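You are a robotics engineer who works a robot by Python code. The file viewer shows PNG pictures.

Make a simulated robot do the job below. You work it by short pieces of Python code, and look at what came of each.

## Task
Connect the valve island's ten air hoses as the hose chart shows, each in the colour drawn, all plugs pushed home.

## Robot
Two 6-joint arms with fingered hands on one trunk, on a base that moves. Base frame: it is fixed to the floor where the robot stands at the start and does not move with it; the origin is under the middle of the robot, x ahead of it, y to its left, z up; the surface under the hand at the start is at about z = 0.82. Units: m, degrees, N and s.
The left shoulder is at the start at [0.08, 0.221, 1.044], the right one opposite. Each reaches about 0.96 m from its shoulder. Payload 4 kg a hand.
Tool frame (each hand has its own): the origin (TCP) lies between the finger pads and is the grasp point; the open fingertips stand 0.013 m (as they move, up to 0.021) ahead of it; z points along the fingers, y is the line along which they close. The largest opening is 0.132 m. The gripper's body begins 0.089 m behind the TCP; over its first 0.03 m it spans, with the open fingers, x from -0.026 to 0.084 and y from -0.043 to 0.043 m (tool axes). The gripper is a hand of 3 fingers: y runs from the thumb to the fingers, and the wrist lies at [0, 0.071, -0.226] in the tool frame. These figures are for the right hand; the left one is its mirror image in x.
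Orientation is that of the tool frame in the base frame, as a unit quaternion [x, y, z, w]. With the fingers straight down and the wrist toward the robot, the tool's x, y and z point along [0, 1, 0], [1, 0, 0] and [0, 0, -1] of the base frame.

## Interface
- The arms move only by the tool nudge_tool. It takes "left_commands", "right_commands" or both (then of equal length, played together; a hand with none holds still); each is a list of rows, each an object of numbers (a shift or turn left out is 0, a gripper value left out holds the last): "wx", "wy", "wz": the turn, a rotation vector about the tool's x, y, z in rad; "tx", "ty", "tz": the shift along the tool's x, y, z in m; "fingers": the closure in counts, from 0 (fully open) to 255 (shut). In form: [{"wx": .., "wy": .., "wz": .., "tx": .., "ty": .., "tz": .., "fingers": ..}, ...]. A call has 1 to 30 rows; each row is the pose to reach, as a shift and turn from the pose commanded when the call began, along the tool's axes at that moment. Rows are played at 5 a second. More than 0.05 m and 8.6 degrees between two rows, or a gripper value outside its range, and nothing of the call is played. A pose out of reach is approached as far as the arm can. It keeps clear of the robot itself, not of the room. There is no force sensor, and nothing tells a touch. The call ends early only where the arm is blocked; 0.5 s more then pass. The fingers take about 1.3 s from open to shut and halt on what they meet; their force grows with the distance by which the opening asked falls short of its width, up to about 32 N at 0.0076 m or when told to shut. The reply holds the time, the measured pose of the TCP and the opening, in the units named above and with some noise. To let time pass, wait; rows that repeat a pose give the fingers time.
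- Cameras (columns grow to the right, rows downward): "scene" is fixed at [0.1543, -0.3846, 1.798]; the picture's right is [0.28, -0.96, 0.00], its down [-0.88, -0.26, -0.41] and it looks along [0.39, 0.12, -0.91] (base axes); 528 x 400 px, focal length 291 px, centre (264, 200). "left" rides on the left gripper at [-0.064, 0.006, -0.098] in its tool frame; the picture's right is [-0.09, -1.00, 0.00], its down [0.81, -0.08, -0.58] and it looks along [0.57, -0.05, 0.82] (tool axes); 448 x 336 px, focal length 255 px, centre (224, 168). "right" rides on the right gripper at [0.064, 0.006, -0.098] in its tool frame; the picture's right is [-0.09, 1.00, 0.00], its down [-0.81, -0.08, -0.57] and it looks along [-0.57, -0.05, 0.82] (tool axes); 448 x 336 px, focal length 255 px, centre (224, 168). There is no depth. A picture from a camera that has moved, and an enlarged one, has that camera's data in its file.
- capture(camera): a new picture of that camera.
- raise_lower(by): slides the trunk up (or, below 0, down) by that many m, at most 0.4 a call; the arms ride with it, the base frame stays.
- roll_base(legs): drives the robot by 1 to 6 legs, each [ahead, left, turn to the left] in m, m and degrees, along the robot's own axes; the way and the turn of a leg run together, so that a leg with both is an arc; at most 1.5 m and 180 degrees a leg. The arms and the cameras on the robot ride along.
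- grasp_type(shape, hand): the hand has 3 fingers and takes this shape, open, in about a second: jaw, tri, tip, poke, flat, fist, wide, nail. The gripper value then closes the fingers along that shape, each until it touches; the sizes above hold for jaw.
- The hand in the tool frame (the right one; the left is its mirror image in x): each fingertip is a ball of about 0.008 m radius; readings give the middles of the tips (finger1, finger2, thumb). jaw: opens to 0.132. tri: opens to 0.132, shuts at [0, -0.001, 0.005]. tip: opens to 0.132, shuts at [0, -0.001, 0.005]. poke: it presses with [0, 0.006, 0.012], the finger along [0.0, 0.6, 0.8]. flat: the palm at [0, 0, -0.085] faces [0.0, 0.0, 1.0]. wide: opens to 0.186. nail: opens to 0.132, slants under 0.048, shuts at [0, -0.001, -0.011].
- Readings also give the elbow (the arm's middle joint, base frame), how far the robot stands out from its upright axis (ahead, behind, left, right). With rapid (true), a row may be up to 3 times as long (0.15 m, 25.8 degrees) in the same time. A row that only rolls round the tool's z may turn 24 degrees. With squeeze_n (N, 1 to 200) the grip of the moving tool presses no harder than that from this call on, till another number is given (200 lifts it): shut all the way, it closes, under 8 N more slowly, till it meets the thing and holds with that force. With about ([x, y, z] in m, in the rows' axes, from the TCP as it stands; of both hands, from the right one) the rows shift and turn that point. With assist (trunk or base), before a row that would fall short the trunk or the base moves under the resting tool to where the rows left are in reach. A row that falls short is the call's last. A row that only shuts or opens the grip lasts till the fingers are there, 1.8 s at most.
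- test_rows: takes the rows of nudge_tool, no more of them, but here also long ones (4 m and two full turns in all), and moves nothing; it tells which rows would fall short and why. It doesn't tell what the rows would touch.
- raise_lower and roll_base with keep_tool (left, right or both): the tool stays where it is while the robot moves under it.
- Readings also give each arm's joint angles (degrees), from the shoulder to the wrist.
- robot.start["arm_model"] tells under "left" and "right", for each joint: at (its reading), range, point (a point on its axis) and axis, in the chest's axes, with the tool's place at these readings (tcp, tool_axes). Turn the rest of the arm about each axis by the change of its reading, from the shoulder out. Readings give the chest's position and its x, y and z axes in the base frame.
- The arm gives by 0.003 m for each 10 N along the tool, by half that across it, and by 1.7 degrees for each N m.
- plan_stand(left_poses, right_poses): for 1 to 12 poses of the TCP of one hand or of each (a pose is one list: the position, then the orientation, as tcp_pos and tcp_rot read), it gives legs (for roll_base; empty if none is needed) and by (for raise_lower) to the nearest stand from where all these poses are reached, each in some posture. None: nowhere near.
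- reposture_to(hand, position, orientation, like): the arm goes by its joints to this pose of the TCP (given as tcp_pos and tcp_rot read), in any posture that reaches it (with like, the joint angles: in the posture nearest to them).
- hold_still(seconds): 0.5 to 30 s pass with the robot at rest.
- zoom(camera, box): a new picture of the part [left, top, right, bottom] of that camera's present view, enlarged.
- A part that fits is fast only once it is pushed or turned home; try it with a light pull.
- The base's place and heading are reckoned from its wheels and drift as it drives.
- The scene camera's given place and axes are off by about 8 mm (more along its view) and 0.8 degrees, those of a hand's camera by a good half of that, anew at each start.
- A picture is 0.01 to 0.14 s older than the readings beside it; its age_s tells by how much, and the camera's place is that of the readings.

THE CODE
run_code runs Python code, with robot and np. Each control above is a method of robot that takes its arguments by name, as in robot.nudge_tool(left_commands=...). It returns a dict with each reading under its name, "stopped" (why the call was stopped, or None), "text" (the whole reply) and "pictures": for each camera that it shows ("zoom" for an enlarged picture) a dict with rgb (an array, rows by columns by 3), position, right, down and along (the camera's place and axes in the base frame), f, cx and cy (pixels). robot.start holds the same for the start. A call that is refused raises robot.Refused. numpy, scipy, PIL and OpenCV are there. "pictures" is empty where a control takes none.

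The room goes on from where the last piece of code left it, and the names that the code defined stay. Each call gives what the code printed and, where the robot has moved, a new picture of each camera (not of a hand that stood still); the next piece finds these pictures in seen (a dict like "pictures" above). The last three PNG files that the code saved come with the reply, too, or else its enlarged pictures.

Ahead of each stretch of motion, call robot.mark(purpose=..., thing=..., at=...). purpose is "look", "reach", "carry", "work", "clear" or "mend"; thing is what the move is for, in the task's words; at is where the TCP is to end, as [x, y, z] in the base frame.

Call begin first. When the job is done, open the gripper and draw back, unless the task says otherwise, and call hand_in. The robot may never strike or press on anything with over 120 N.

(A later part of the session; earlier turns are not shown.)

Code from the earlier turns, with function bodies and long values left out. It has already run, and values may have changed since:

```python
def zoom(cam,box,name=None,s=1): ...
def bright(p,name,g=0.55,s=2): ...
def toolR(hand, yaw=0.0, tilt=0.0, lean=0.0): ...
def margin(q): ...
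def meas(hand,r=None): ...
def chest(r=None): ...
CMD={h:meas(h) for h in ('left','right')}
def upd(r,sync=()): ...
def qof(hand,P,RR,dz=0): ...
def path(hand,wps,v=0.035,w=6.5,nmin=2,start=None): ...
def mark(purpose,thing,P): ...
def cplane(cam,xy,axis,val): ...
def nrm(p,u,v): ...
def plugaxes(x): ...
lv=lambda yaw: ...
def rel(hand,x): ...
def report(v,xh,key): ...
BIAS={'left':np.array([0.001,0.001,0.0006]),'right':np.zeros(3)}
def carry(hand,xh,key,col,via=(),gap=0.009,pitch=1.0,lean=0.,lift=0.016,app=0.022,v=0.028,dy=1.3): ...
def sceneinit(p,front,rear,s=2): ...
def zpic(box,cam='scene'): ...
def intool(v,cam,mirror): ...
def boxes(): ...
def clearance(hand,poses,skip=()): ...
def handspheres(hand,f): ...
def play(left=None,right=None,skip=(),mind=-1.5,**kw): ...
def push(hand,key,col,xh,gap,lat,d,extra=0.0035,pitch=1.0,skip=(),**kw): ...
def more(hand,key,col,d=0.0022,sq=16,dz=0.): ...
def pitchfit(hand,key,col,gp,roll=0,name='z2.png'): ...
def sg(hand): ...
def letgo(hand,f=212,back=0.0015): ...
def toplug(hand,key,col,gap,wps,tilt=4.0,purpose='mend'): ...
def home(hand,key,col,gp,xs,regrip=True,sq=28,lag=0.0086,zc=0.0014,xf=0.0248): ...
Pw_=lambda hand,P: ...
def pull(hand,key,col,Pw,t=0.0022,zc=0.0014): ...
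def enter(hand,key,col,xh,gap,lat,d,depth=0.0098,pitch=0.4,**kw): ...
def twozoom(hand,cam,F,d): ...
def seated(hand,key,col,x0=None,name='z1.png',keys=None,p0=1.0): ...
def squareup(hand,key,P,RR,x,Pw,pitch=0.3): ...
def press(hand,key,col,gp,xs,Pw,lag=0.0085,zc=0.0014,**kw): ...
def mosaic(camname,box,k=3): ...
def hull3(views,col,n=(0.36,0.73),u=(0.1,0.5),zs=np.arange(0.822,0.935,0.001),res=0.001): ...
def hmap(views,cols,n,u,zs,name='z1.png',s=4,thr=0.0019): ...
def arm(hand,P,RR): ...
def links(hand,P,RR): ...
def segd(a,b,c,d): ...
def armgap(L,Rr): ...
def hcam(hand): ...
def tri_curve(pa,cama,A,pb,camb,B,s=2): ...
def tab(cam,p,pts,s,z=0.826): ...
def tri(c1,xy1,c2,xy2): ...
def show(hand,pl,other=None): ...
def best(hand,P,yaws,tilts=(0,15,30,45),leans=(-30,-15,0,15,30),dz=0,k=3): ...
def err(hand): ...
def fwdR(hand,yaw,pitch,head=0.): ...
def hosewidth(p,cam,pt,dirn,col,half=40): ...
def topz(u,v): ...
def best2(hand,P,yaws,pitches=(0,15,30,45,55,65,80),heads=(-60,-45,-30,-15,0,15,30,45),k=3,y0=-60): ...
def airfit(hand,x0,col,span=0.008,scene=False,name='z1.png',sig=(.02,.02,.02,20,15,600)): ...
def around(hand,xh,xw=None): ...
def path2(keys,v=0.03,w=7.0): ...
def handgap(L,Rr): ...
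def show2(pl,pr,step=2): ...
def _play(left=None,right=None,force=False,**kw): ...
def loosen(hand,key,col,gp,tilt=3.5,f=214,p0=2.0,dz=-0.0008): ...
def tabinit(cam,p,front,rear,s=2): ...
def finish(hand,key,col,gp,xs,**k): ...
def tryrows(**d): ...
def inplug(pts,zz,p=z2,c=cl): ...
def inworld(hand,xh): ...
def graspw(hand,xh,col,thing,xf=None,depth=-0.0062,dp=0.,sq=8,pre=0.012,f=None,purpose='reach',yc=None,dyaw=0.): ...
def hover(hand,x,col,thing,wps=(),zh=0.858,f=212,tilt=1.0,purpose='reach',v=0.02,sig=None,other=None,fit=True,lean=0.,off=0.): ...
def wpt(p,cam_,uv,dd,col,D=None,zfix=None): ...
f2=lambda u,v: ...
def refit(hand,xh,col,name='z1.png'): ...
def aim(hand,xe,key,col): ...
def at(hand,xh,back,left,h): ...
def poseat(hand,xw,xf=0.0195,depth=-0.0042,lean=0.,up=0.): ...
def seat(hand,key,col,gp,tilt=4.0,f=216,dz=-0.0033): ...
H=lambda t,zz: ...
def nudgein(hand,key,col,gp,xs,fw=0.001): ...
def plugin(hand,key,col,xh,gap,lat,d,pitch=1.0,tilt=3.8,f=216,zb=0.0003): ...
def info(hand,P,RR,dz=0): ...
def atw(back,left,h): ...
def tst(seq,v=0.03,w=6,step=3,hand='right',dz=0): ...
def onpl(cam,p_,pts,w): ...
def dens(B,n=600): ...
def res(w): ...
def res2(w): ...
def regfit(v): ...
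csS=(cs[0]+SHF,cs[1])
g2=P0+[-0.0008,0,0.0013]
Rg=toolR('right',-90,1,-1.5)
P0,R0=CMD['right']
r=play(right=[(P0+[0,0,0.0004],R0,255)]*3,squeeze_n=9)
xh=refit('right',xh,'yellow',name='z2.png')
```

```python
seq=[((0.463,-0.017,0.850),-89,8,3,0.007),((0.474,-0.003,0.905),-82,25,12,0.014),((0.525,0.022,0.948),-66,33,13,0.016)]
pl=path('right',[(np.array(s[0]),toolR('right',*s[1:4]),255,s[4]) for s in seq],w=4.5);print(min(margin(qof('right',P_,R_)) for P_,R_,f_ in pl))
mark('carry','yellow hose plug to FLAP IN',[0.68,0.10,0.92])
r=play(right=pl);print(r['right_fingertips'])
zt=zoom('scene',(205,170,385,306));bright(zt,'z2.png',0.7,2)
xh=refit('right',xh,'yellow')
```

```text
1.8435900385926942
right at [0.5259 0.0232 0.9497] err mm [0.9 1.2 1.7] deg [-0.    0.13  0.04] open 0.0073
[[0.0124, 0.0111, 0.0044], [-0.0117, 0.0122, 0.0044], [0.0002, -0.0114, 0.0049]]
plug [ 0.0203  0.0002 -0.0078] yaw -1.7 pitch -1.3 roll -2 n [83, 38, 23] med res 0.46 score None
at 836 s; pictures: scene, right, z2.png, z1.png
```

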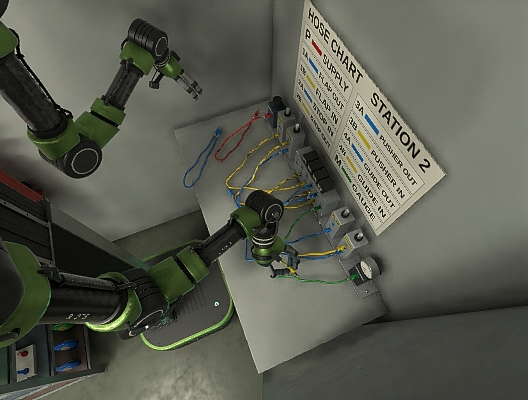

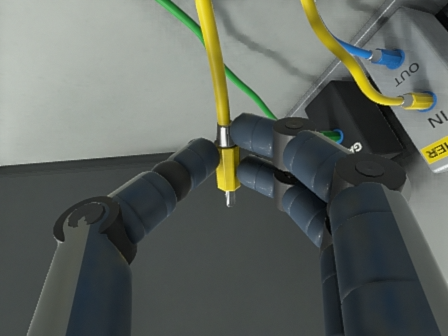

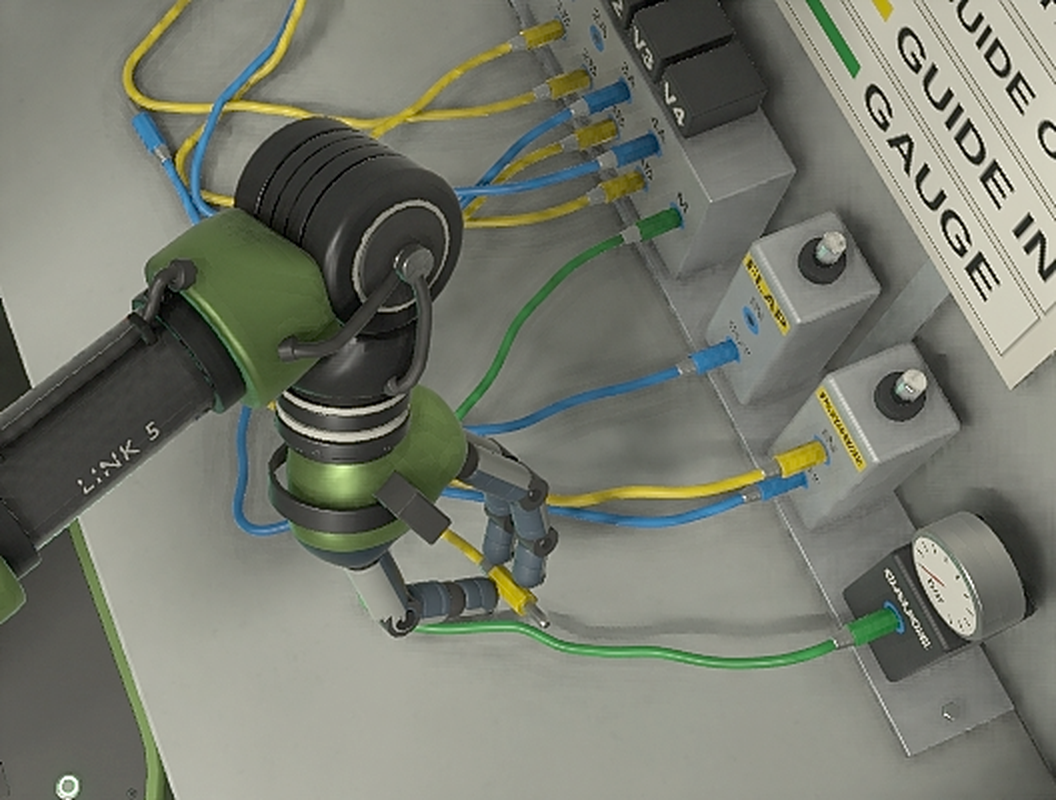

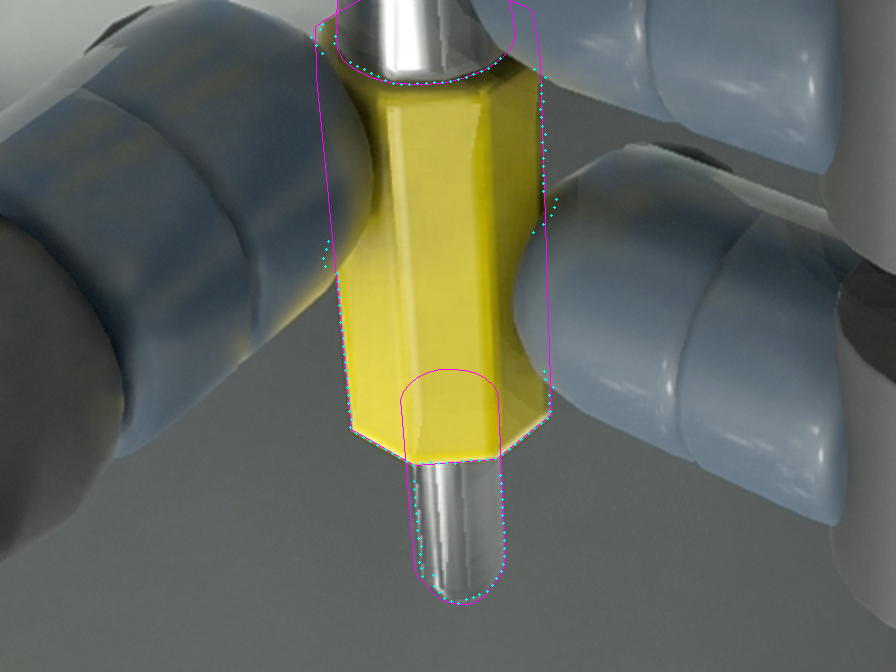

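```python
BIAS['right']=np.array([0.001,0.001,0.001])
xh,gap,lat,d=carry('right',xh,'FLAP IN','yellow',via=[((0.595,0.06,0.952),toolR('right',-40,27,7)),((0.638,0.09,0.938),toolR('right',-16,16,2))],dy=0,v=0.018,app=0.012,lift=0,pitch=2.5,gap=0.009)
```

```text
right at [0.6764 0.0991 0.9212] err mm [1.  0.5 1.2] deg [-0.04  0.03  0.07] open 0.0
[[0.0121, 0.0047, 0.0045], [-0.0122, 0.0047, 0.0046], [0.0005, -0.0051, 0.0043]]
Traceback (most recent call last):
  File "code235", line 10, in aim
    xh=inhand(hand,xe,col,span=0.003,dyaw=6,sig=[.003,.002,.0007,4,1,600],name=None,quiet=True);xh=refit(hand,xh,col)
  File "code34", line 9, in inhand
    return fitplug([(z,cam)],x0,col,sig or [0.02,0.02,0.002,20,2,600],span,name,**k)
  File "code30", line 30, in fitplug
    c=[least_squares(f,np.r_[x[:5],r_]/U,x_scale=[1,1,1,2,2,10],max_nfev=25) for r_ in ((x[5],x[5]+11,x[5]-11,x[5]+22) if it>0 else (x[5],))]
       ~~~~~~~~~~~~~^^^^^^^^^^^^^^^^^^^^^^^^^^^^^^^^^^^^^^^^^^^^^^^^^^^^^^^^
  File "code30", line 28, in f
    o=np.concatenate(o);o=np.sign(o)*np.sqrt(np.log1p(o*o))*0.35
ValueError: need at least one array to concatenate
at 839 s; pictures: scene, right, 1930_zoom.png
```

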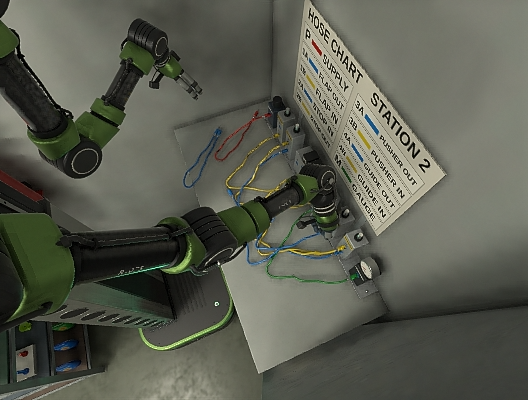

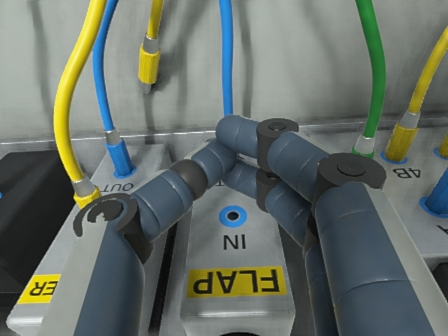

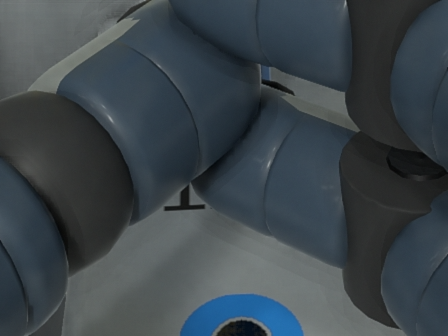

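```python
cR=hcam('right');zr=zoom('right',(70,0,250,135));bright(zr,'z2.png',0.8,2)
zs2=zoom('scene',(250,205,370,296));bright(zs2,'z3.png',0.7,2)
for zz in (0.83,0.845,0.86):
    print(zz,[cplane(cR,nrm(zr,*(np.array(a_)/2)),2,zz).round(3) for a_ in [(392,405),(405,270)]])
```

```text
0.83 [array([0.669, 0.043, 0.83 ]), array([0.651, 0.05 , 0.83 ])]
0.845 [array([0.664, 0.048, 0.845]), array([0.647, 0.054, 0.845])]
0.86 [array([0.659, 0.053, 0.86 ]), array([0.643, 0.059, 0.86 ])]
at 839 s; pictures: z2.png, z3.png
```

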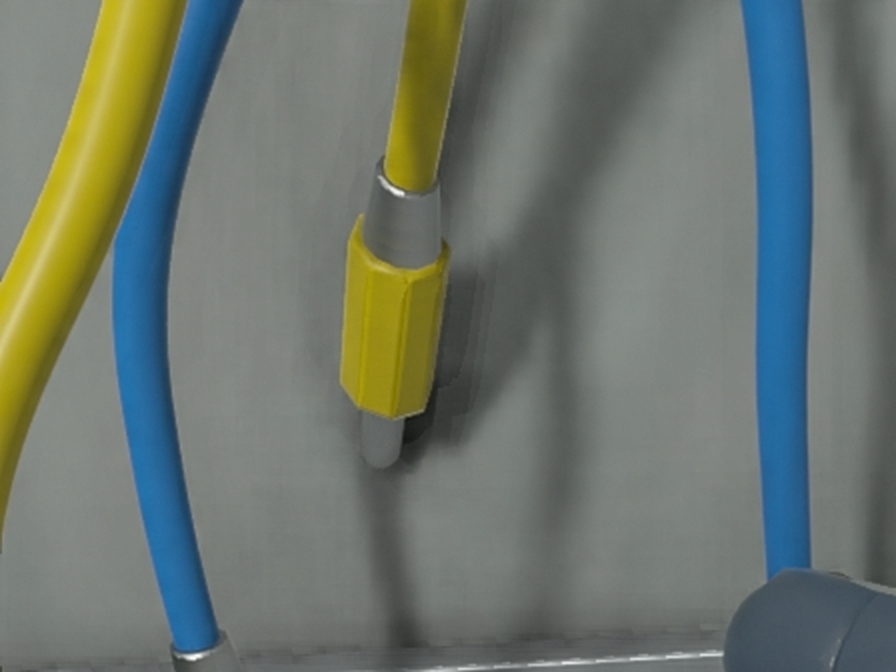

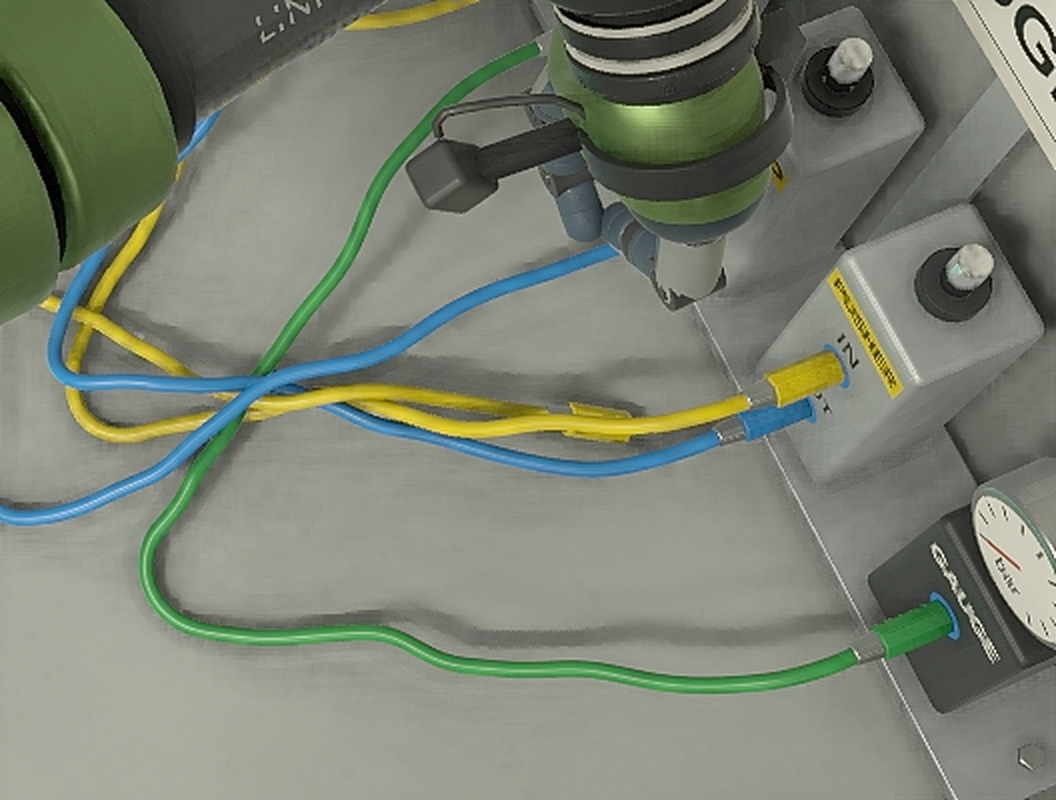

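```python
X1,e1=tri(cR,nrm(zr,405/2,258/2),csS,nrm(zs2,568/2,418/2));print(X1,e1)
best_=None
for pit in (-4,-10,-16):
    F_=cplane(cR,nrm(zr,388/2,392/2),2,0.8285);x0=np.r_[F_,-20,pit,0]
    x=airfit('right',rel('right',x0),'yellow',span=0.004,sig=(.02,.02,.003,20,8,600));print(inworld('right',x))
xw=inworld('right',x)
for nm,a_,d_,c_ in [('PUSHER OUT',(143,330),(0,1),'blue'),('PUSHER OUT',(175,130),(-0.3,1),'blue'),('PUSHER IN',(75,210),(-0.4,1),'yellow'),('FLAP OUT',(784,330),(0,1),'blue'),('FLAP OUT',(775,60),(0,1),'blue')]:
    print(nm,wpt(zr,cR,(a_[0]/2,a_[1]/2),d_,c_,D=0.0061))
```

```text
[0.6457 0.0536 0.8403] 0.0025852994210155524
plug [-0.0163 -0.0544 -0.0906] yaw -26.6 pitch -26.5 roll -2 n [130, 36, 34] med res 0.27 score None
[  0.667    0.0443   0.8299 -24.9276 -23.0802  -1.5546]
plug [-0.0163 -0.0543 -0.0904] yaw -26.6 pitch -26.6 roll -2 n [130, 36, 34] med res 0.24 score None
[  0.6669   0.0444   0.8301 -24.9193 -23.1431  -1.7235]
plug [-0.0162 -0.0544 -0.0906] yaw -26.5 pitch -26.5 roll -2 n [130, 36, 34] med res 0.25 score None
[  0.667    0.0443   0.8299 -24.9001 -23.041   -1.7212]
PUSHER OUT [0.6523 0.0175 0.8433]
PUSHER OUT [ 0.6445 -0.0092  0.7485]
PUSHER IN [0.6425 0.0068 0.8235]
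FLAP OUT [0.6548 0.1012 0.8555]
FLAP OUT [0.6264 0.1026 0.8566]
at 839 s; pictures: z1.png
```

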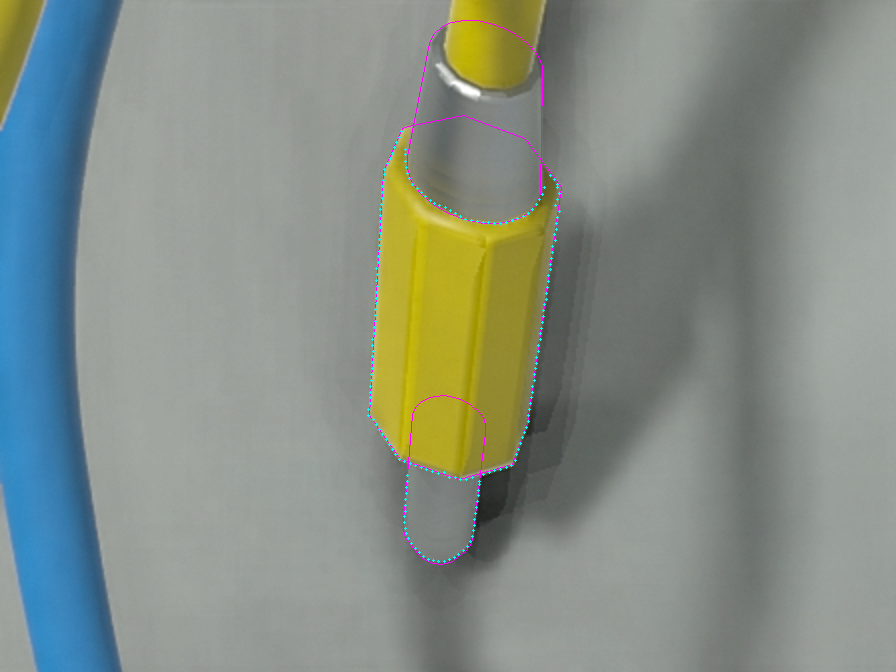

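```python
c0=chest()[0][2];ax_=plugaxes(xw)[:,0]
def gpose(tilt,lean,xf=0.0215,dep=-0.0042,yaw=None):
    Rg=toolR('right',xw[3]+1.5 if yaw is None else yaw,tilt,lean);Hh=Rg@toolR('right').T
    return xw[:3]-ax_*xf-Hh@np.array([0,-0.0007,dep]),Rg
for t_ in (-8,-12,-16,-20):
    for l_ in (0,8,15):
        g,Rg=gpose(t_,l_);print(t_,l_,g.round(3),clearance('right',[(g,Rg,216),(g-Rg[:,2]*0.03,Rg,216)]),(lambda i:i and i[:2])(info('right',g,Rg,1.50-c0)))
```

```text
-8 0 [0.65  0.053 0.842] {'PUSHER': 12.9, 'chart': 13.5, 'plug PUSHER IN': 13.0, 'plug FLAP OUT': 3.0} (16, [-8.0, 35.0, 36.0, -30.0, -99.0, -59.0])
-8 8 [0.65  0.052 0.843] {'plug PUSHER IN': 11.8, 'plug FLAP OUT': 9.0} (17, [-5.0, 29.0, 47.0, -25.0, -98.0, -64.0])
-8 15 [0.649 0.052 0.843] {'plug PUSHER IN': 12.0, 'plug FLAP OUT': 13.8} (19, [-2.0, 26.0, 53.0, -20.0, -96.0, -67.0])
-12 0 [0.65  0.053 0.842] {'FLAP': 7.4, 'PUSHER': 4.1, 'chart': -2.9, 'plug PUSHER IN': 8.5, 'plug FLAP OUT': 3.6} (20, [-7.0, 42.0, 22.0, -28.0, -95.0, -59.0])
-12 8 [0.65  0.052 0.842] {'PUSHER': 10.0, 'chart': 11.5, 'plug PUSHER IN': 7.1, 'plug FLAP OUT': 9.4} (18, [-4.0, 34.0, 39.0, -24.0, -97.0, -65.0])
-12 15 [0.65  0.052 0.842] {'plug PUSHER IN': 6.7, 'plug FLAP OUT': 14.0} (19, [-1.0, 30.0, 46.0, -19.0, -96.0, -70.0])
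-16 0 [0.65  0.053 0.842] {'FLAP': 1.0, 'PUSHER': -5.3, 'chart': -19.0, 'plug PUSHER IN': 4.7, 'plug FLAP OUT': 3.9} None
-16 8 [0.65  0.052 0.842] {'PUSHER': -0.7, 'chart': -4.9, 'plug PUSHER IN': 3.3, 'plug FLAP OUT': 9.8} (21, [-3.0, 40.0, 27.0, -22.0, -94.0, -66.0])
-16 15 [0.65  0.052 0.842] {'PUSHER': 6.0, 'chart': 7.6, 'plug PUSHER IN': 2.0, 'plug FLAP OUT': 14.4} (21, [-1.0, 34.0, 38.0, -18.0, -94.0, -71.0])
-20 0 [0.651 0.053 0.842] {'FLAP': -3.0, 'PUSHER': -11.3, 'chart': -34.8, 'plug PUSHER OUT': 14.7, 'plug PUSHER IN': 1.1, 'plug FLAP OUT': 4.0} None
-20 8 [0.65  0.052 0.842] {'FLAP': 13.3, 'PUSHER': -11.2, 'chart': -21.1, 'plug PUSHER IN': -0.2, 'plug FLAP OUT': 10.2} None
-20 15 [0.65  0.052 0.842] {'PUSHER': -2.0, 'dial': 10.3, 'chart': -8.8, 'plug PUSHER IN': -1.6, 'plug FLAP OUT': 14.8} (21, [-0.0, 42.0, 23.0, -17.0, -90.0, -72.0])
at 839 s; pictures: none, as the robot has not moved
```

```python
g,Rg=gpose(-12,8);mark('mend','yellow hose plug that slipped',g)
r=robot.raise_lower(by=-0.084,keep_tool='right');upd(r,('left','right'));print(chest()[0],meas('right')[0],meas('left')[0])
L4=0.004*lv(xw[3])
pl=path('right',[(np.array([0.650,0.075,0.915]),toolR('right',-12,-3,5),217,0.012),(g+[0,0,0.040]+L4*1.3,toolR('right',xw[3]+1.5,-9,8),217,0.012),(g+[0,0,0.011]+L4*0.5,Rg,217,0.008)],w=4)
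show('right',pl[::2]+pl[-1:])
r=play(right=pl);print(r['right_fingertips'])
x=airfit('right',rel('right',xw),'yellow',span=0.004,sig=(.02,.02,.004,20,8,600));xw=inworld('right',x);print(xw)
```

```text
[0.0798 0.2525 1.4992] [0.6765 0.0988 0.9211] [0.4627 0.6515 0.9973]
[0.672 0.096 0.921] [-15.  22.  70. -39. -99. -78.] 16 {}
[0.657 0.086 0.919] [ -13.   22.   71.  -36. -104.  -77.] 11 {}
[0.65  0.074 0.915] [ -10.   23.   69.  -32. -107.  -75.] 8 {}
[0.651 0.062 0.896] [  -7.   26.   62.  -28. -106.  -71.] 9 {}
[0.652 0.056 0.877] [  -5.   29.   54.  -25. -104.  -67.] 11 {}
[0.652 0.055 0.861] [  -4.   31.   47.  -24. -101.  -67.] 14 {'PUSHER': 11.9, 'plug FLAP OUT': 11.9}
[0.651 0.054 0.853] [  -4.   32.   43.  -24. -100.  -67.] 15 {'PUSHER': 10.9, 'chart': 14.7, 'plug FLAP OUT': 10.2}
[0.651 0.054 0.853] [  -4.   32.   43.  -24. -100.  -67.] 15 {'PUSHER': 10.9, 'chart': 14.7, 'plug FLAP OUT': 10.2}
right near: {'PUSHER': 10.9, 'chart': 14.7, 'plug FLAP OUT': 10.2}
right at [0.652  0.0554 0.855 ] err mm [1.2 1.2 1.5] deg [-0.44 -0.33 -0.23] open 0.0197
[[0.0118, 0.0177, 0.0056], [-0.0119, 0.0181, 0.0064], [0.0003, -0.0191, 0.0041]]
Traceback (most recent call last):
  File "code383", line 8, in <module>
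    x=airfit('right',rel('right',xw),'yellow',span=0.004,sig=(.02,.02,.004,20,8,600));xw=inworld('right',x);print(xw)
  File "code160", line 5, in airfit
    x=fitplug([(z,cam)],x0,col,sig,span,None,quiet=True);x=fitplug([(z,cam)],x,col,sig,0,name)
  File "code30", line 30, in fitplug
    c=[least_squares(f,np.r_[x[:5],r_]/U,x_scale=[1,1,1,2,2,10],max_nfev=25) for r_ in ((x[5],x[5]+11,x[5]-11,x[5]+22) if it>0 else (x[5],))]
       ~~~~~~~~~~~~~^^^^^^^^^^^^^^^^^^^^^^^^^^^^^^^^^^^^^^^^^^^^^^^^^^^^^^^^
  File "code30", line 28, in f
    o=np.concatenate(o);o=np.sign(o)*np.sqrt(np.log1p(o*o))*0.35
ValueError: need at least one array to concatenate
at 845 s; pictures: scene, right, left, 1940_zoom.png
```

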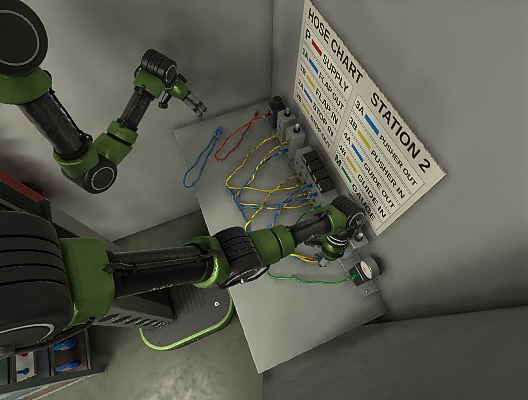

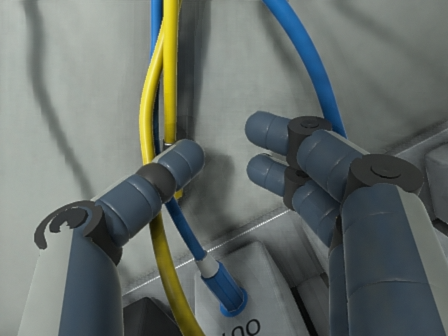

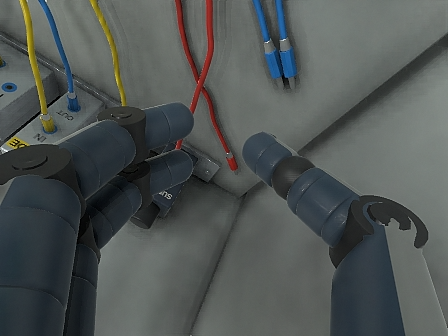

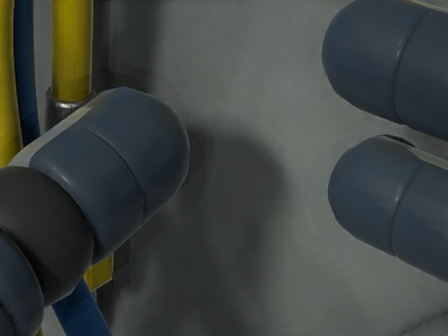

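```python
cR=hcam('right');zr=zoom('right',(70,0,350,210));bright(zr,'z1.png',0.7,2)
zr2=zoom('right',(110,110,250,215));bright(zr2,'z2.png',0.6,2)
zs2=zoom('scene',(230,200,370,306));bright(zs2,'z3.png',0.7,2)
```

```text
at 845 s; pictures: z1.png, z2.png, z3.png
```

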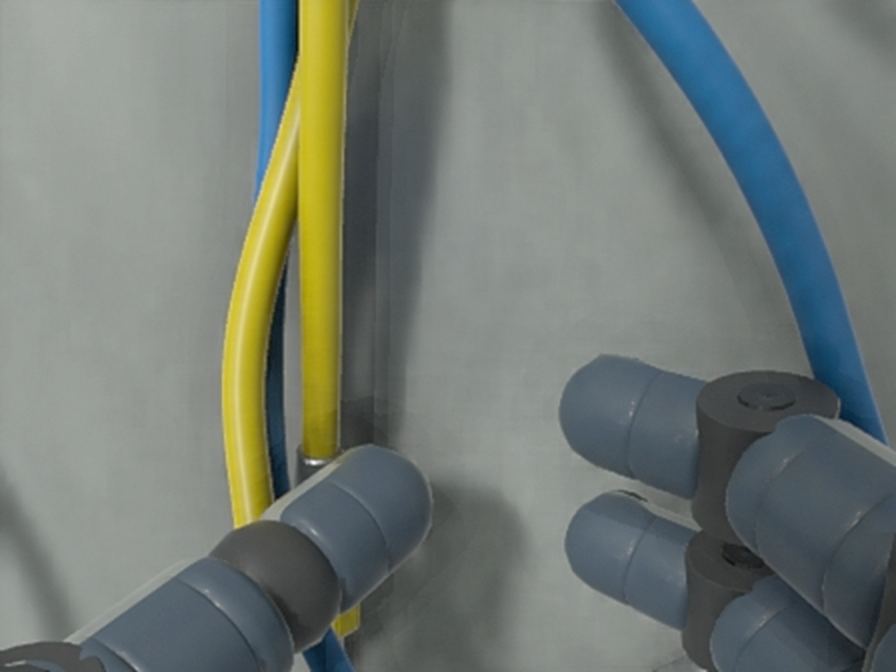

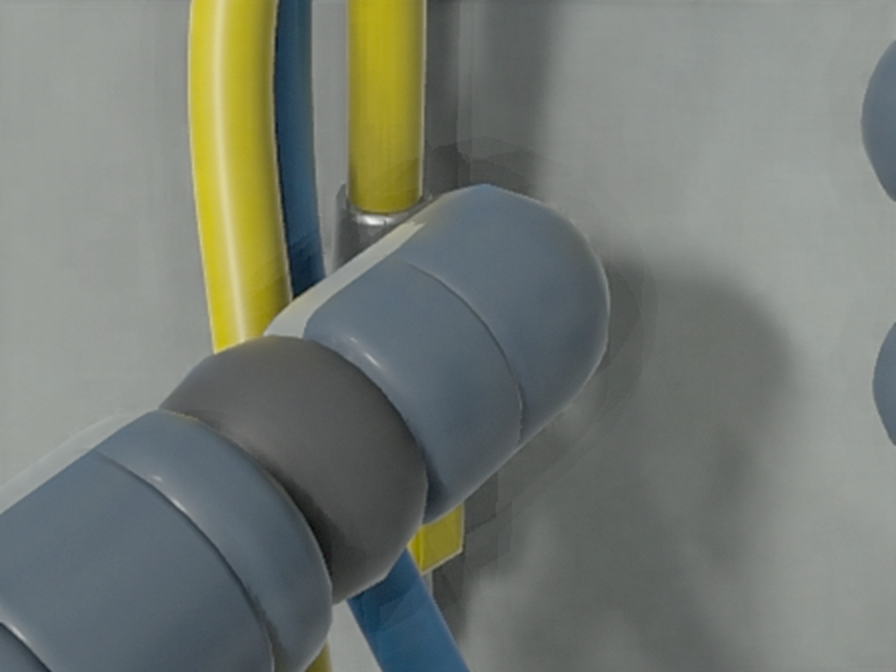

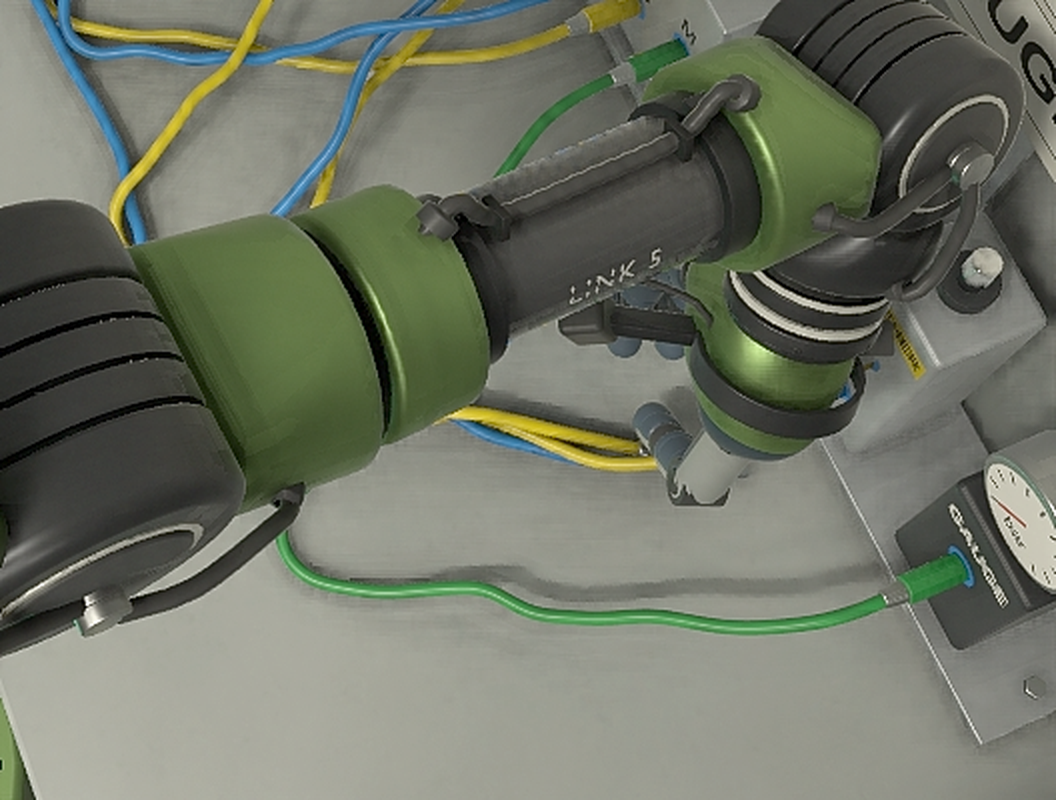

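```python
P,RR=meas('right');Hh=RR@toolR('right').T
Xf,e_=tri(cR,nrm(zr2,386/2,205/2),csS,nrm(zs2,641/2,451/2));print('ferrule end',Xf,e_,Hh.T@(Xf-P))
for nm,p_,a_,d_,c_ in [('Y4',zr2,(386,120),(0,1),'yellow'),('Y4',zr,(321,330),(0,1),'yellow'),('PIN',zr2,(236,120),(0,1),'yellow'),('PIN',zr2,(250,300),(0.1,1),'yellow'),('POUT',zr2,(425,630),(0.6,1),'blue'),('FLAP',zr,(790,230),(0.35,1),'blue')]:
    X=wpt(p_,cR,(a_[0]/2,a_[1]/2),d_,c_,D=0.0061);print(nm,X,(Hh.T@(X-P)).round(4))
for zz in (0.826,0.829,0.832): print(cplane(cR,nrm(zr2,462/2,552/2),2,zz))
```

```text
ferrule end [0.6371 0.0326 0.8311] 0.0007013638906133156 [-0.0004 -0.0298 -0.0205]
Y4 [0.6336 0.034  0.819 ] [-0.0017 -0.0316 -0.033 ]
Y4 [0.6216 0.042  0.8195] [-0.0157 -0.029  -0.0357]
PIN [0.6375 0.004  0.7476] [ 0.027  -0.0669 -0.0958]
PIN [ 0.662  -0.0123  0.7363] [ 0.0574 -0.0735 -0.1004]
POUT [0.6671 0.0163 0.8445] [ 0.0302 -0.031  -0.0004]
FLAP [0.6373 0.1065 0.8558] [-0.0323  0.0407 -0.0114]
[0.671  0.0184 0.826 ]
[0.6696 0.0194 0.829 ]
[0.6682 0.0204 0.832 ]
at 845 s; pictures: none, as the robot has not moved
```

```python
pl=path('right',[(np.array([0.650,0.064,0.872]),toolR('right',-24,-11,2),217,0.008),(np.array([0.630,0.082,0.895]),toolR('right',-24,-8,-10),217,0.01)],w=4)
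show('right',pl[::2]+pl[-1:]);mark('mend','yellow hose plug that slipped',pl[-1][0])
r=play(right=pl)
cR=hcam('right');zr=zoom('right',(70,0,350,210));bright(zr,'z1.png',0.7,2)
zs2=zoom('scene',(230,200,370,306));bright(zs2,'z3.png',0.7,2)
```

```text
[0.651 0.055 0.856] [  -5.   33.   43.  -24. -100.  -66.] 15 {'PUSHER': 10.6, 'chart': 13.8, 'plug FLAP OUT': 9.0}
[0.65  0.062 0.869] [  -7.   34.   43.  -27. -104.  -64.] 11 {'PUSHER': 11.0, 'chart': 10.2, 'plug FLAP OUT': 6.2}
[0.646 0.071 0.882] [ -10.   34.   43.  -31. -109.  -61.] 6 {'chart': 10.3, 'plug FLAP OUT': 7.9}
[0.633 0.08  0.893] [ -13.   33.   45.  -35. -114.  -59.] 1 {}
[0.63  0.082 0.895] [ -14.   33.   45.  -36. -115.  -59.] 0 {}
right near: {'PUSHER': 10.0, 'chart': 8.8, 'plug FLAP OUT': 5.5}
[0.6507 0.0555 0.8563] wrist [0.7103 0.0762 1.0841] [  -5.   33.    0.   43.  -24. -100.  -66.] 217
[0.6506 0.0582 0.8618] wrist [0.712  0.0856 1.0885] [  -6.   33.    0.   43.  -26. -102.  -65.] 217
[0.6502 0.0619 0.8686] wrist [0.714  0.0976 1.0934] [  -7.   34.    0.   43.  -27. -104.  -64.] 217
[0.6493 0.066  0.8751] wrist [0.7153 0.1122 1.0974] [  -8.   34.    0.   43.  -29. -106.  -63.] 217
[0.6456 0.0706 0.8815] wrist [0.7138 0.1295 1.1001] [ -10.   34.    0.   43.  -31. -109.  -61.] 217
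[0.6394 0.0755 0.8877] wrist [0.7097 0.1471 1.1018] [ -12.   34.    0.   44.  -33. -111.  -60.] 217
[0.6333 0.0798 0.8926] wrist [0.7053 0.1612 1.1026] [ -13.   33.    0.   45.  -35. -114.  -59.] 217
[0.63  0.082 0.895] wrist [0.7028 0.1683 1.1027] [ -14.   33.    0.   45.  -36. -115.  -59.] 217
Traceback (most recent call last):
  File "code386", line 4, in <module>
    r=play(right=pl)
  File "code56", line 12, in play
    return _play(left=left,right=right,**kw)
  File "code173", line 9, in _play
    if m<0.5 and not force: check(h,d[h],True);raise Exception('out of reach '+h)
                                               ^^^^^^^^^^^^^^^^^^^^^^^^^^^^^^^^^^
Exception: out of reach right
at 845 s; pictures: none, as the robot has not moved
```

```python
pl=path('right',[(np.array([0.650,0.064,0.872]),toolR('right',-23,-10,3),217,0.008),(np.array([0.636,0.082,0.892]),toolR('right',-20,-3,-3),217,0.01)],w=4)
show('right',pl[-1:]);mark('mend','yellow hose plug that slipped',pl[-1][0])
r=play(right=pl)
cR=hcam('right');zr=zoom('right',(70,0,350,210));bright(zr,'z1.png',0.7,2)
zs2=zoom('scene',(230,200,370,306));bright(zs2,'z3.png',0.7,2)
```

```text
[0.636 0.082 0.892] [ -13.   26.   59.  -36. -110.  -63.] 5 {}
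right near: {'PUSHER': 10.9, 'chart': 14.7, 'plug FLAP OUT': 5.9}
right at [0.6357 0.083  0.8924] err mm [-0.3  1.   0.4] deg [ 0.13 -0.02 -0.19] open 0.0191
at 847 s; pictures: scene, right, z1.png, z3.png
```

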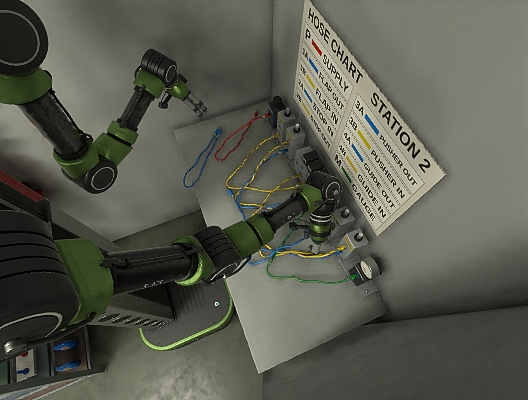

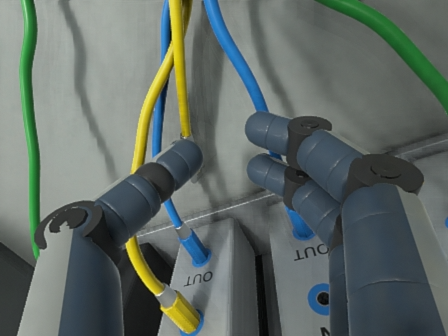

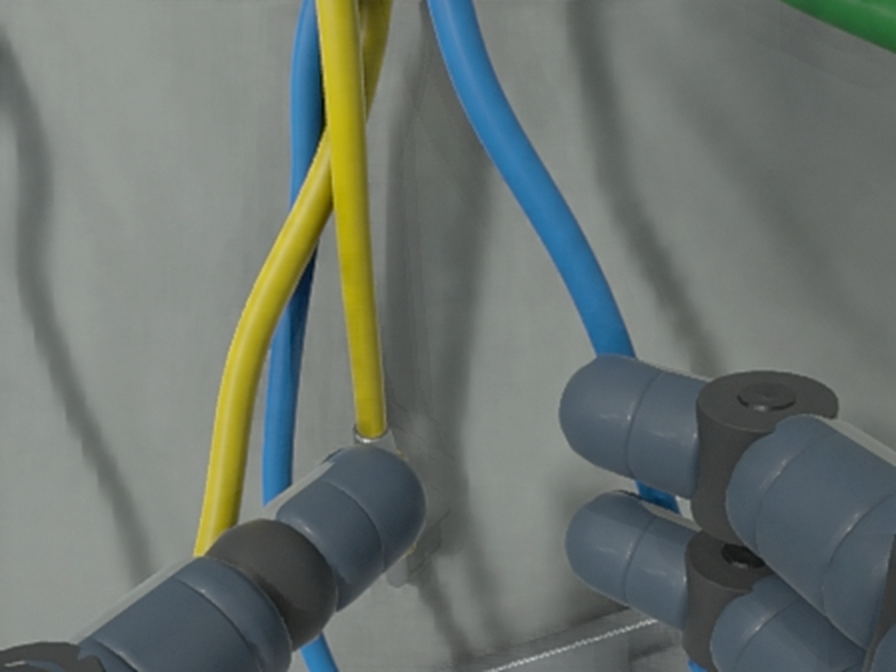

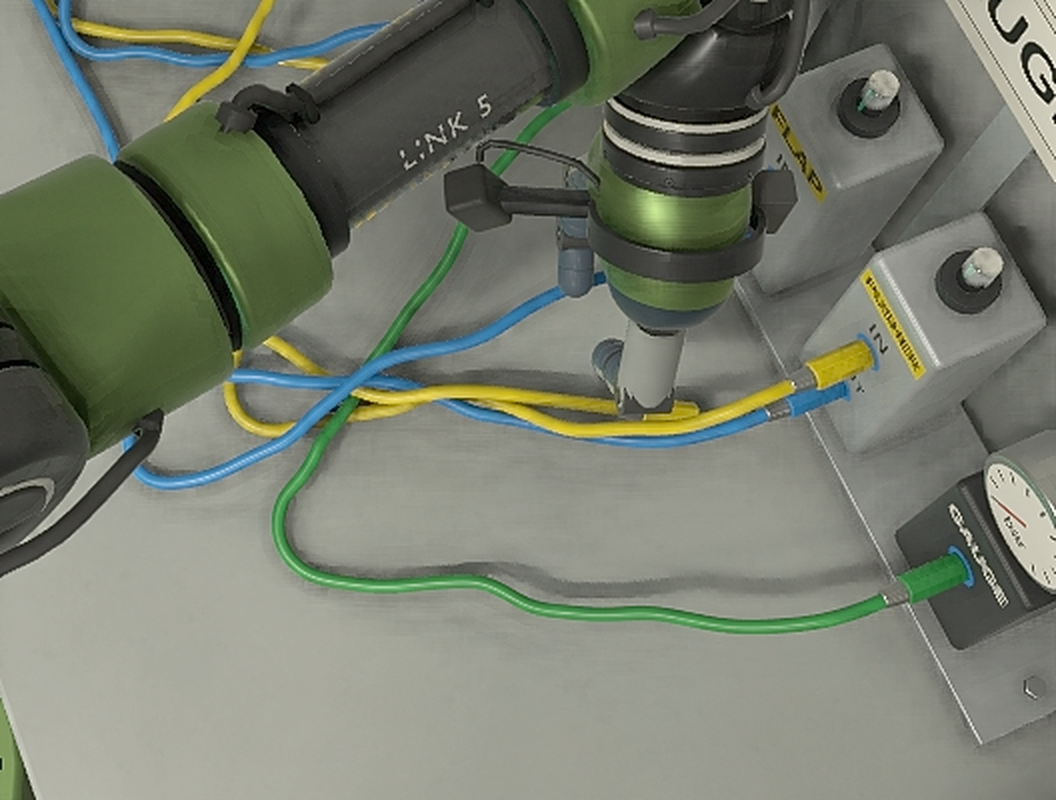

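```python
print('Y4');Y4c=tri_curve(zr,cR,[(342,60),(348,160),(358,260),(367,360),(371,428)],zs2,csS,[(370,393),(420,393),(470,392),(520,396),(570,402),(620,408),(660,410)])
print('PUSHER IN');PIc=tri_curve(zr,cR,[(310,205),(275,275),(245,350),(228,430),(220,510)],zs2,csS,[(450,397),(490,403),(520,414),(550,426),(590,431),(640,429),(690,423),(740,408),(790,388)])
print('PUSHER OUT');POc=tri_curve(zr,cR,[(305,60),(287,370),(277,470),(320,655)],zs2,csS,[(410,390),(450,406),(490,420),(530,428),(590,439),(640,443),(690,439),(730,428),(765,414)])
print('FLAP OUT');FOc=tri_curve(zr,cR,[(455,30),(485,110),(530,190),(580,270),(610,345)],zs2,csS,[(360,380),(400,355),(440,347),(480,338),(520,312),(560,292),(600,279)])
```

```text
Y4
(342, 60) [0.5768 0.0809 0.852 ] 0.0
(348, 160) [0.5892 0.0744 0.8517] 0.1
(358, 260) [0.6039 0.067  0.849 ] 0.2
(367, 360) [0.6211 0.0581 0.8459] 0.0
(371, 428) [0.6343 0.051  0.8444] 0.1
PUSHER IN
(310, 205) [0.5926 0.0639 0.8479] 0.0
(275, 275) [0.5992 0.0545 0.8545] 0.0
(245, 350) [0.6064 0.047  0.8646] 0.1
(228, 430) [0.6151 0.0404 0.8727] 0.1
(220, 510) [0.6248 0.0347 0.88  ] 0.0
PUSHER OUT
(305, 60) [0.5738 0.0737 0.8434] 0.1
(287, 370) [0.6165 0.0429 0.846 ] 0.1
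(277, 470) [0.6314 0.0329 0.8534] 0.1
(320, 655) [0.6699 0.0214 0.8629] 0.0
FLAP OUT
(455, 30) [0.581  0.0996 0.8683] 0.1
(485, 110) [0.5908 0.0994 0.8705] 0.1
(530, 190) [0.6023 0.1009 0.8731] 0.1
(580, 270) [0.616  0.1029 0.8699] 0.1
(610, 345) [0.6278 0.1029 0.8719] 0.1
at 847 s; pictures: none, as the robot has not moved
```

```python
e=err('right')*0.5;Rs_=toolR('right',-21,-4,0)
def th(X,Rr_=None,o=0.015):
    Rr_=Rs_ if Rr_ is None else Rr_
    return np.array(X)-Rr_@np.array([0,-o,0.004])-e
wps=[(th([0.600,0.0625,0.874]),Rs_,226,0.012),(th([0.599,0.0632,0.855]),Rs_,226,0.006),(th([0.602,0.069,0.846]),Rs_,226,0.005),(th([0.607,0.079,0.843]),Rs_,226,0.006)]
pl=path('right',wps,w=4);show('right',pl[::3]+pl[-1:])
mark('mend','yellow hose off the PUSHER hose',pl[-1][0])
r=play(right=pl);print(r['right_fingertips'])
cR=hcam('right');zr=zoom('right',(84,40,364,250));bright(zr,'z1.png',0.7,2)
zs2=zoom('scene',(230,200,370,306));bright(zs2,'z3.png',0.7,2)
```

```text
[0.63  0.081 0.89 ] [ -13.   24.   62.  -35. -111.  -63.] 4 {}
[0.606 0.076 0.876] [ -12.   20.   67.  -33. -111.  -63.] 4 {}
[0.605 0.077 0.859] [ -12.   20.   63.  -32. -108.  -62.] 7 {}
[0.609 0.086 0.848] [ -13.   22.   59.  -31. -106.  -59.] 9 {}
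[0.613 0.092 0.847] [ -14.   23.   57.  -31. -106.  -58.] 9 {}
right at [0.6126 0.0931 0.8451] err mm [-0.1  0.7 -1.7] deg [ 0.2  -0.09  0.06] open 0.0145
[[0.0122, 0.0157, 0.0056], [-0.0109, 0.0142, 0.0037], [0.0005, -0.0166, 0.0053]]
at 850 s; pictures: scene, right, z1.png, z3.png
```

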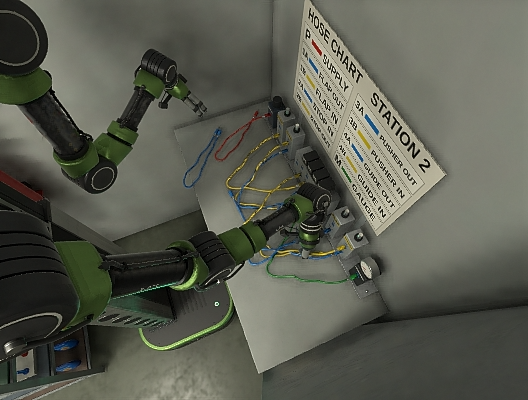

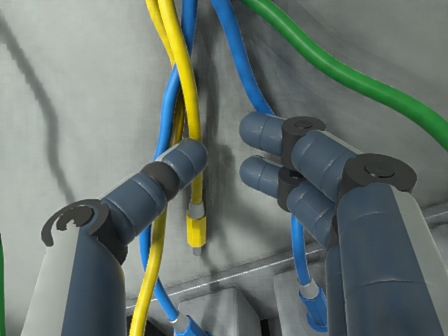

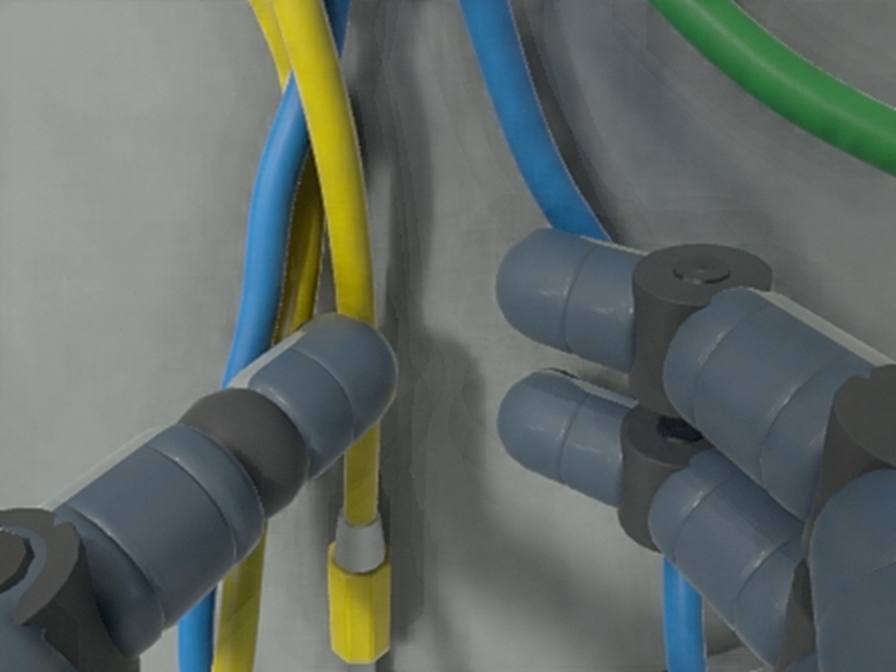

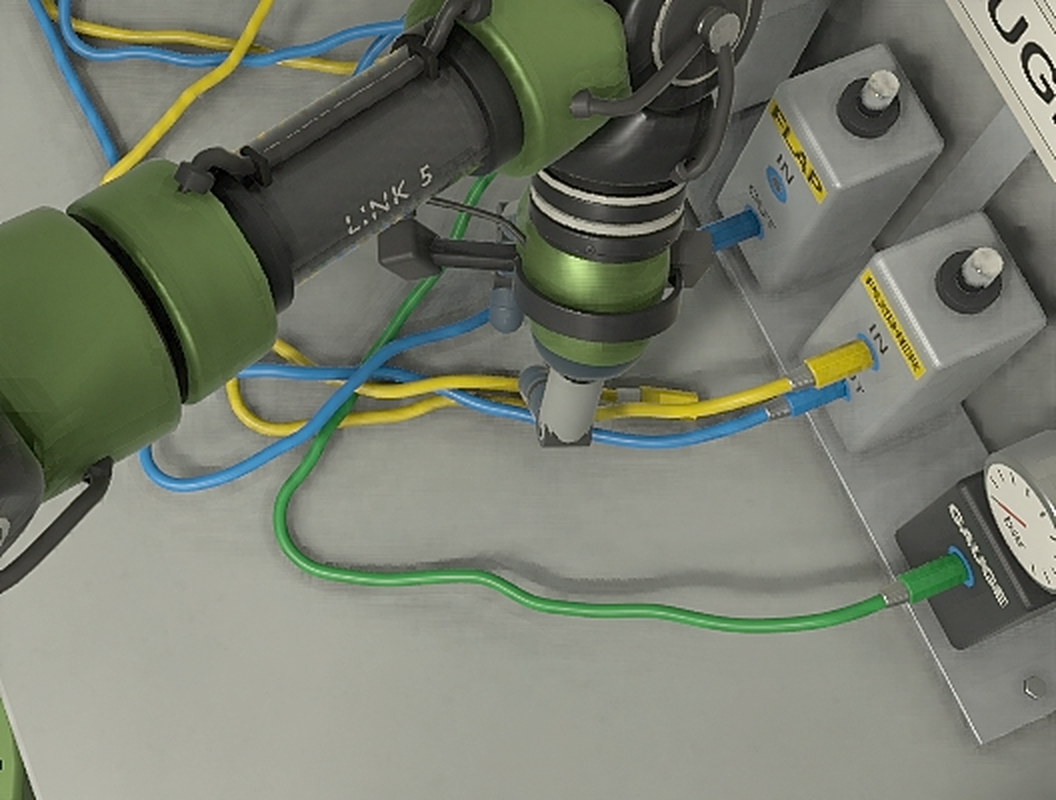

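```python
P,RR=meas('right');Hh=RR@toolR('right').T;tb=P+RR@np.array(r['right_fingertips'][2]);print('thumb',tb)
for a_ in [(330,120),(348,220),(355,300),(362,470),(361,515)]:
    X=wpt(zr,cR,(a_[0]/2,a_[1]/2),(0.1,1),'yellow',D=0.0061);print(a_,X,(Hh.T@(X-tb)).round(4),[(Hh.T@(cplane(cR,nrm(zr,a_[0]/2,a_[1]/2),2,zz)-tb)).round(4) for zz in (0.828,0.834)])
F_=cplane(cR,nrm(zr,360/2,650/2),2,0.8285)
x=airfit('right',rel('right',np.r_[F_,-22,-4,0]),'yellow',span=0.004,sig=(.02,.02,.003,20,8,600));xw=inworld('right',x);print(xw)
```

```text
thumb [0.6059 0.0779 0.8398]
(330, 120) [0.5762 0.0885 0.8212] [-0.0301 -0.0008 -0.0207] [array([-0.032 ,  0.0004, -0.014 ]), array([-0.0336,  0.0014, -0.0081])]
(348, 220) [0.5895 0.0841 0.8256] [-0.0165 -0.0002 -0.0154] [array([-0.0175,  0.0006, -0.013 ]), array([-0.0198,  0.0016, -0.0072])]
(355, 300) [0.6036 0.077  0.82  ] [-0.0004 -0.0018 -0.0199] [array([-0.0045, -0.0003, -0.0121]), array([-0.0075,  0.0007, -0.0063])]
(362, 470) [0.6389 0.0577 0.8136] [ 0.0398 -0.0072 -0.0234] [array([ 0.0285, -0.0042, -0.0098]), array([ 0.0238, -0.003 , -0.0041])]
(361, 515) [0.6532 0.0487 0.8072] [ 0.0568 -0.0105 -0.0287] [array([ 0.0387, -0.0059, -0.0091]), array([ 0.0335, -0.0046, -0.0034])]
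plug [ 0.0714 -0.0256 -0.0132] yaw -8.3 pitch -0.6 roll -3 n [120, 30, 35] med res 0.23 score None
[  0.6692   0.0441   0.8268 -29.2276  -4.5435  -2.5295]
at 850 s; pictures: z1.png
```

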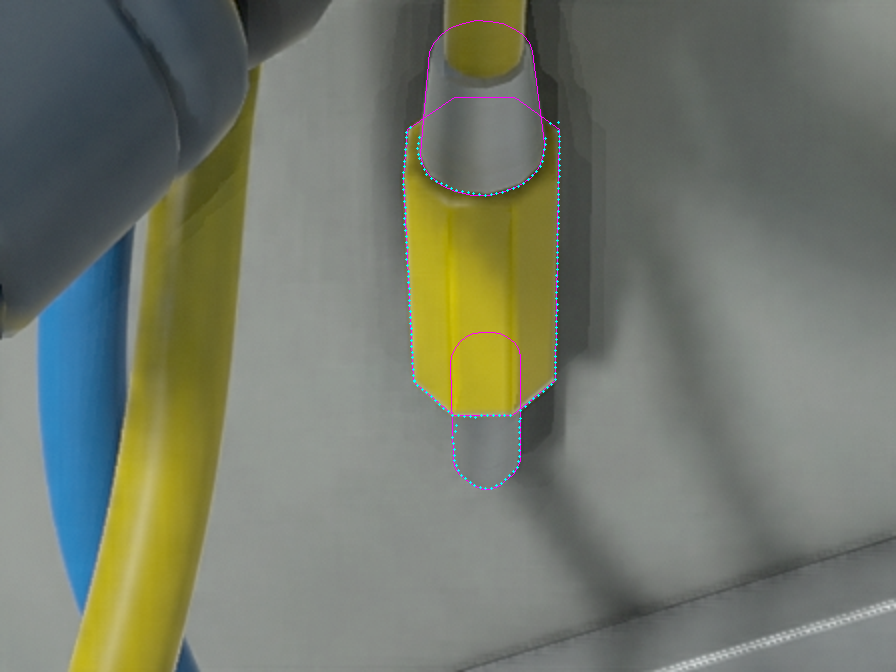

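```python
P0,R0=CMD['right'];l_=lv(-25)
pl=path('right',[(P0+[0,0,-0.003]-l_*0.001,R0,226,0.004),(P0+[0,0,-0.0045]-l_*0.007,R0,226,0.004),(P0+[0,0,-0.008]-l_*0.012,R0,226,0.004)])
mark('mend','yellow hose off the PUSHER hose',pl[-1][0])
r=play(right=pl);print(r['right_fingertips'])
cR=hcam('right');zr=zoom('right',(84,40,364,250));bright(zr,'z1.png',0.7,2)
```

```text
right at [0.6098 0.0822 0.84  ] err mm [2.1 0.6 1.2] deg [ 0.18 -0.45 -0.1 ] open 0.0159
[[0.0126, 0.0156, 0.0043], [-0.0124, 0.0169, 0.0045], [-0.0004, -0.016, 0.0037]]
at 851 s; pictures: scene, right, z1.png
```

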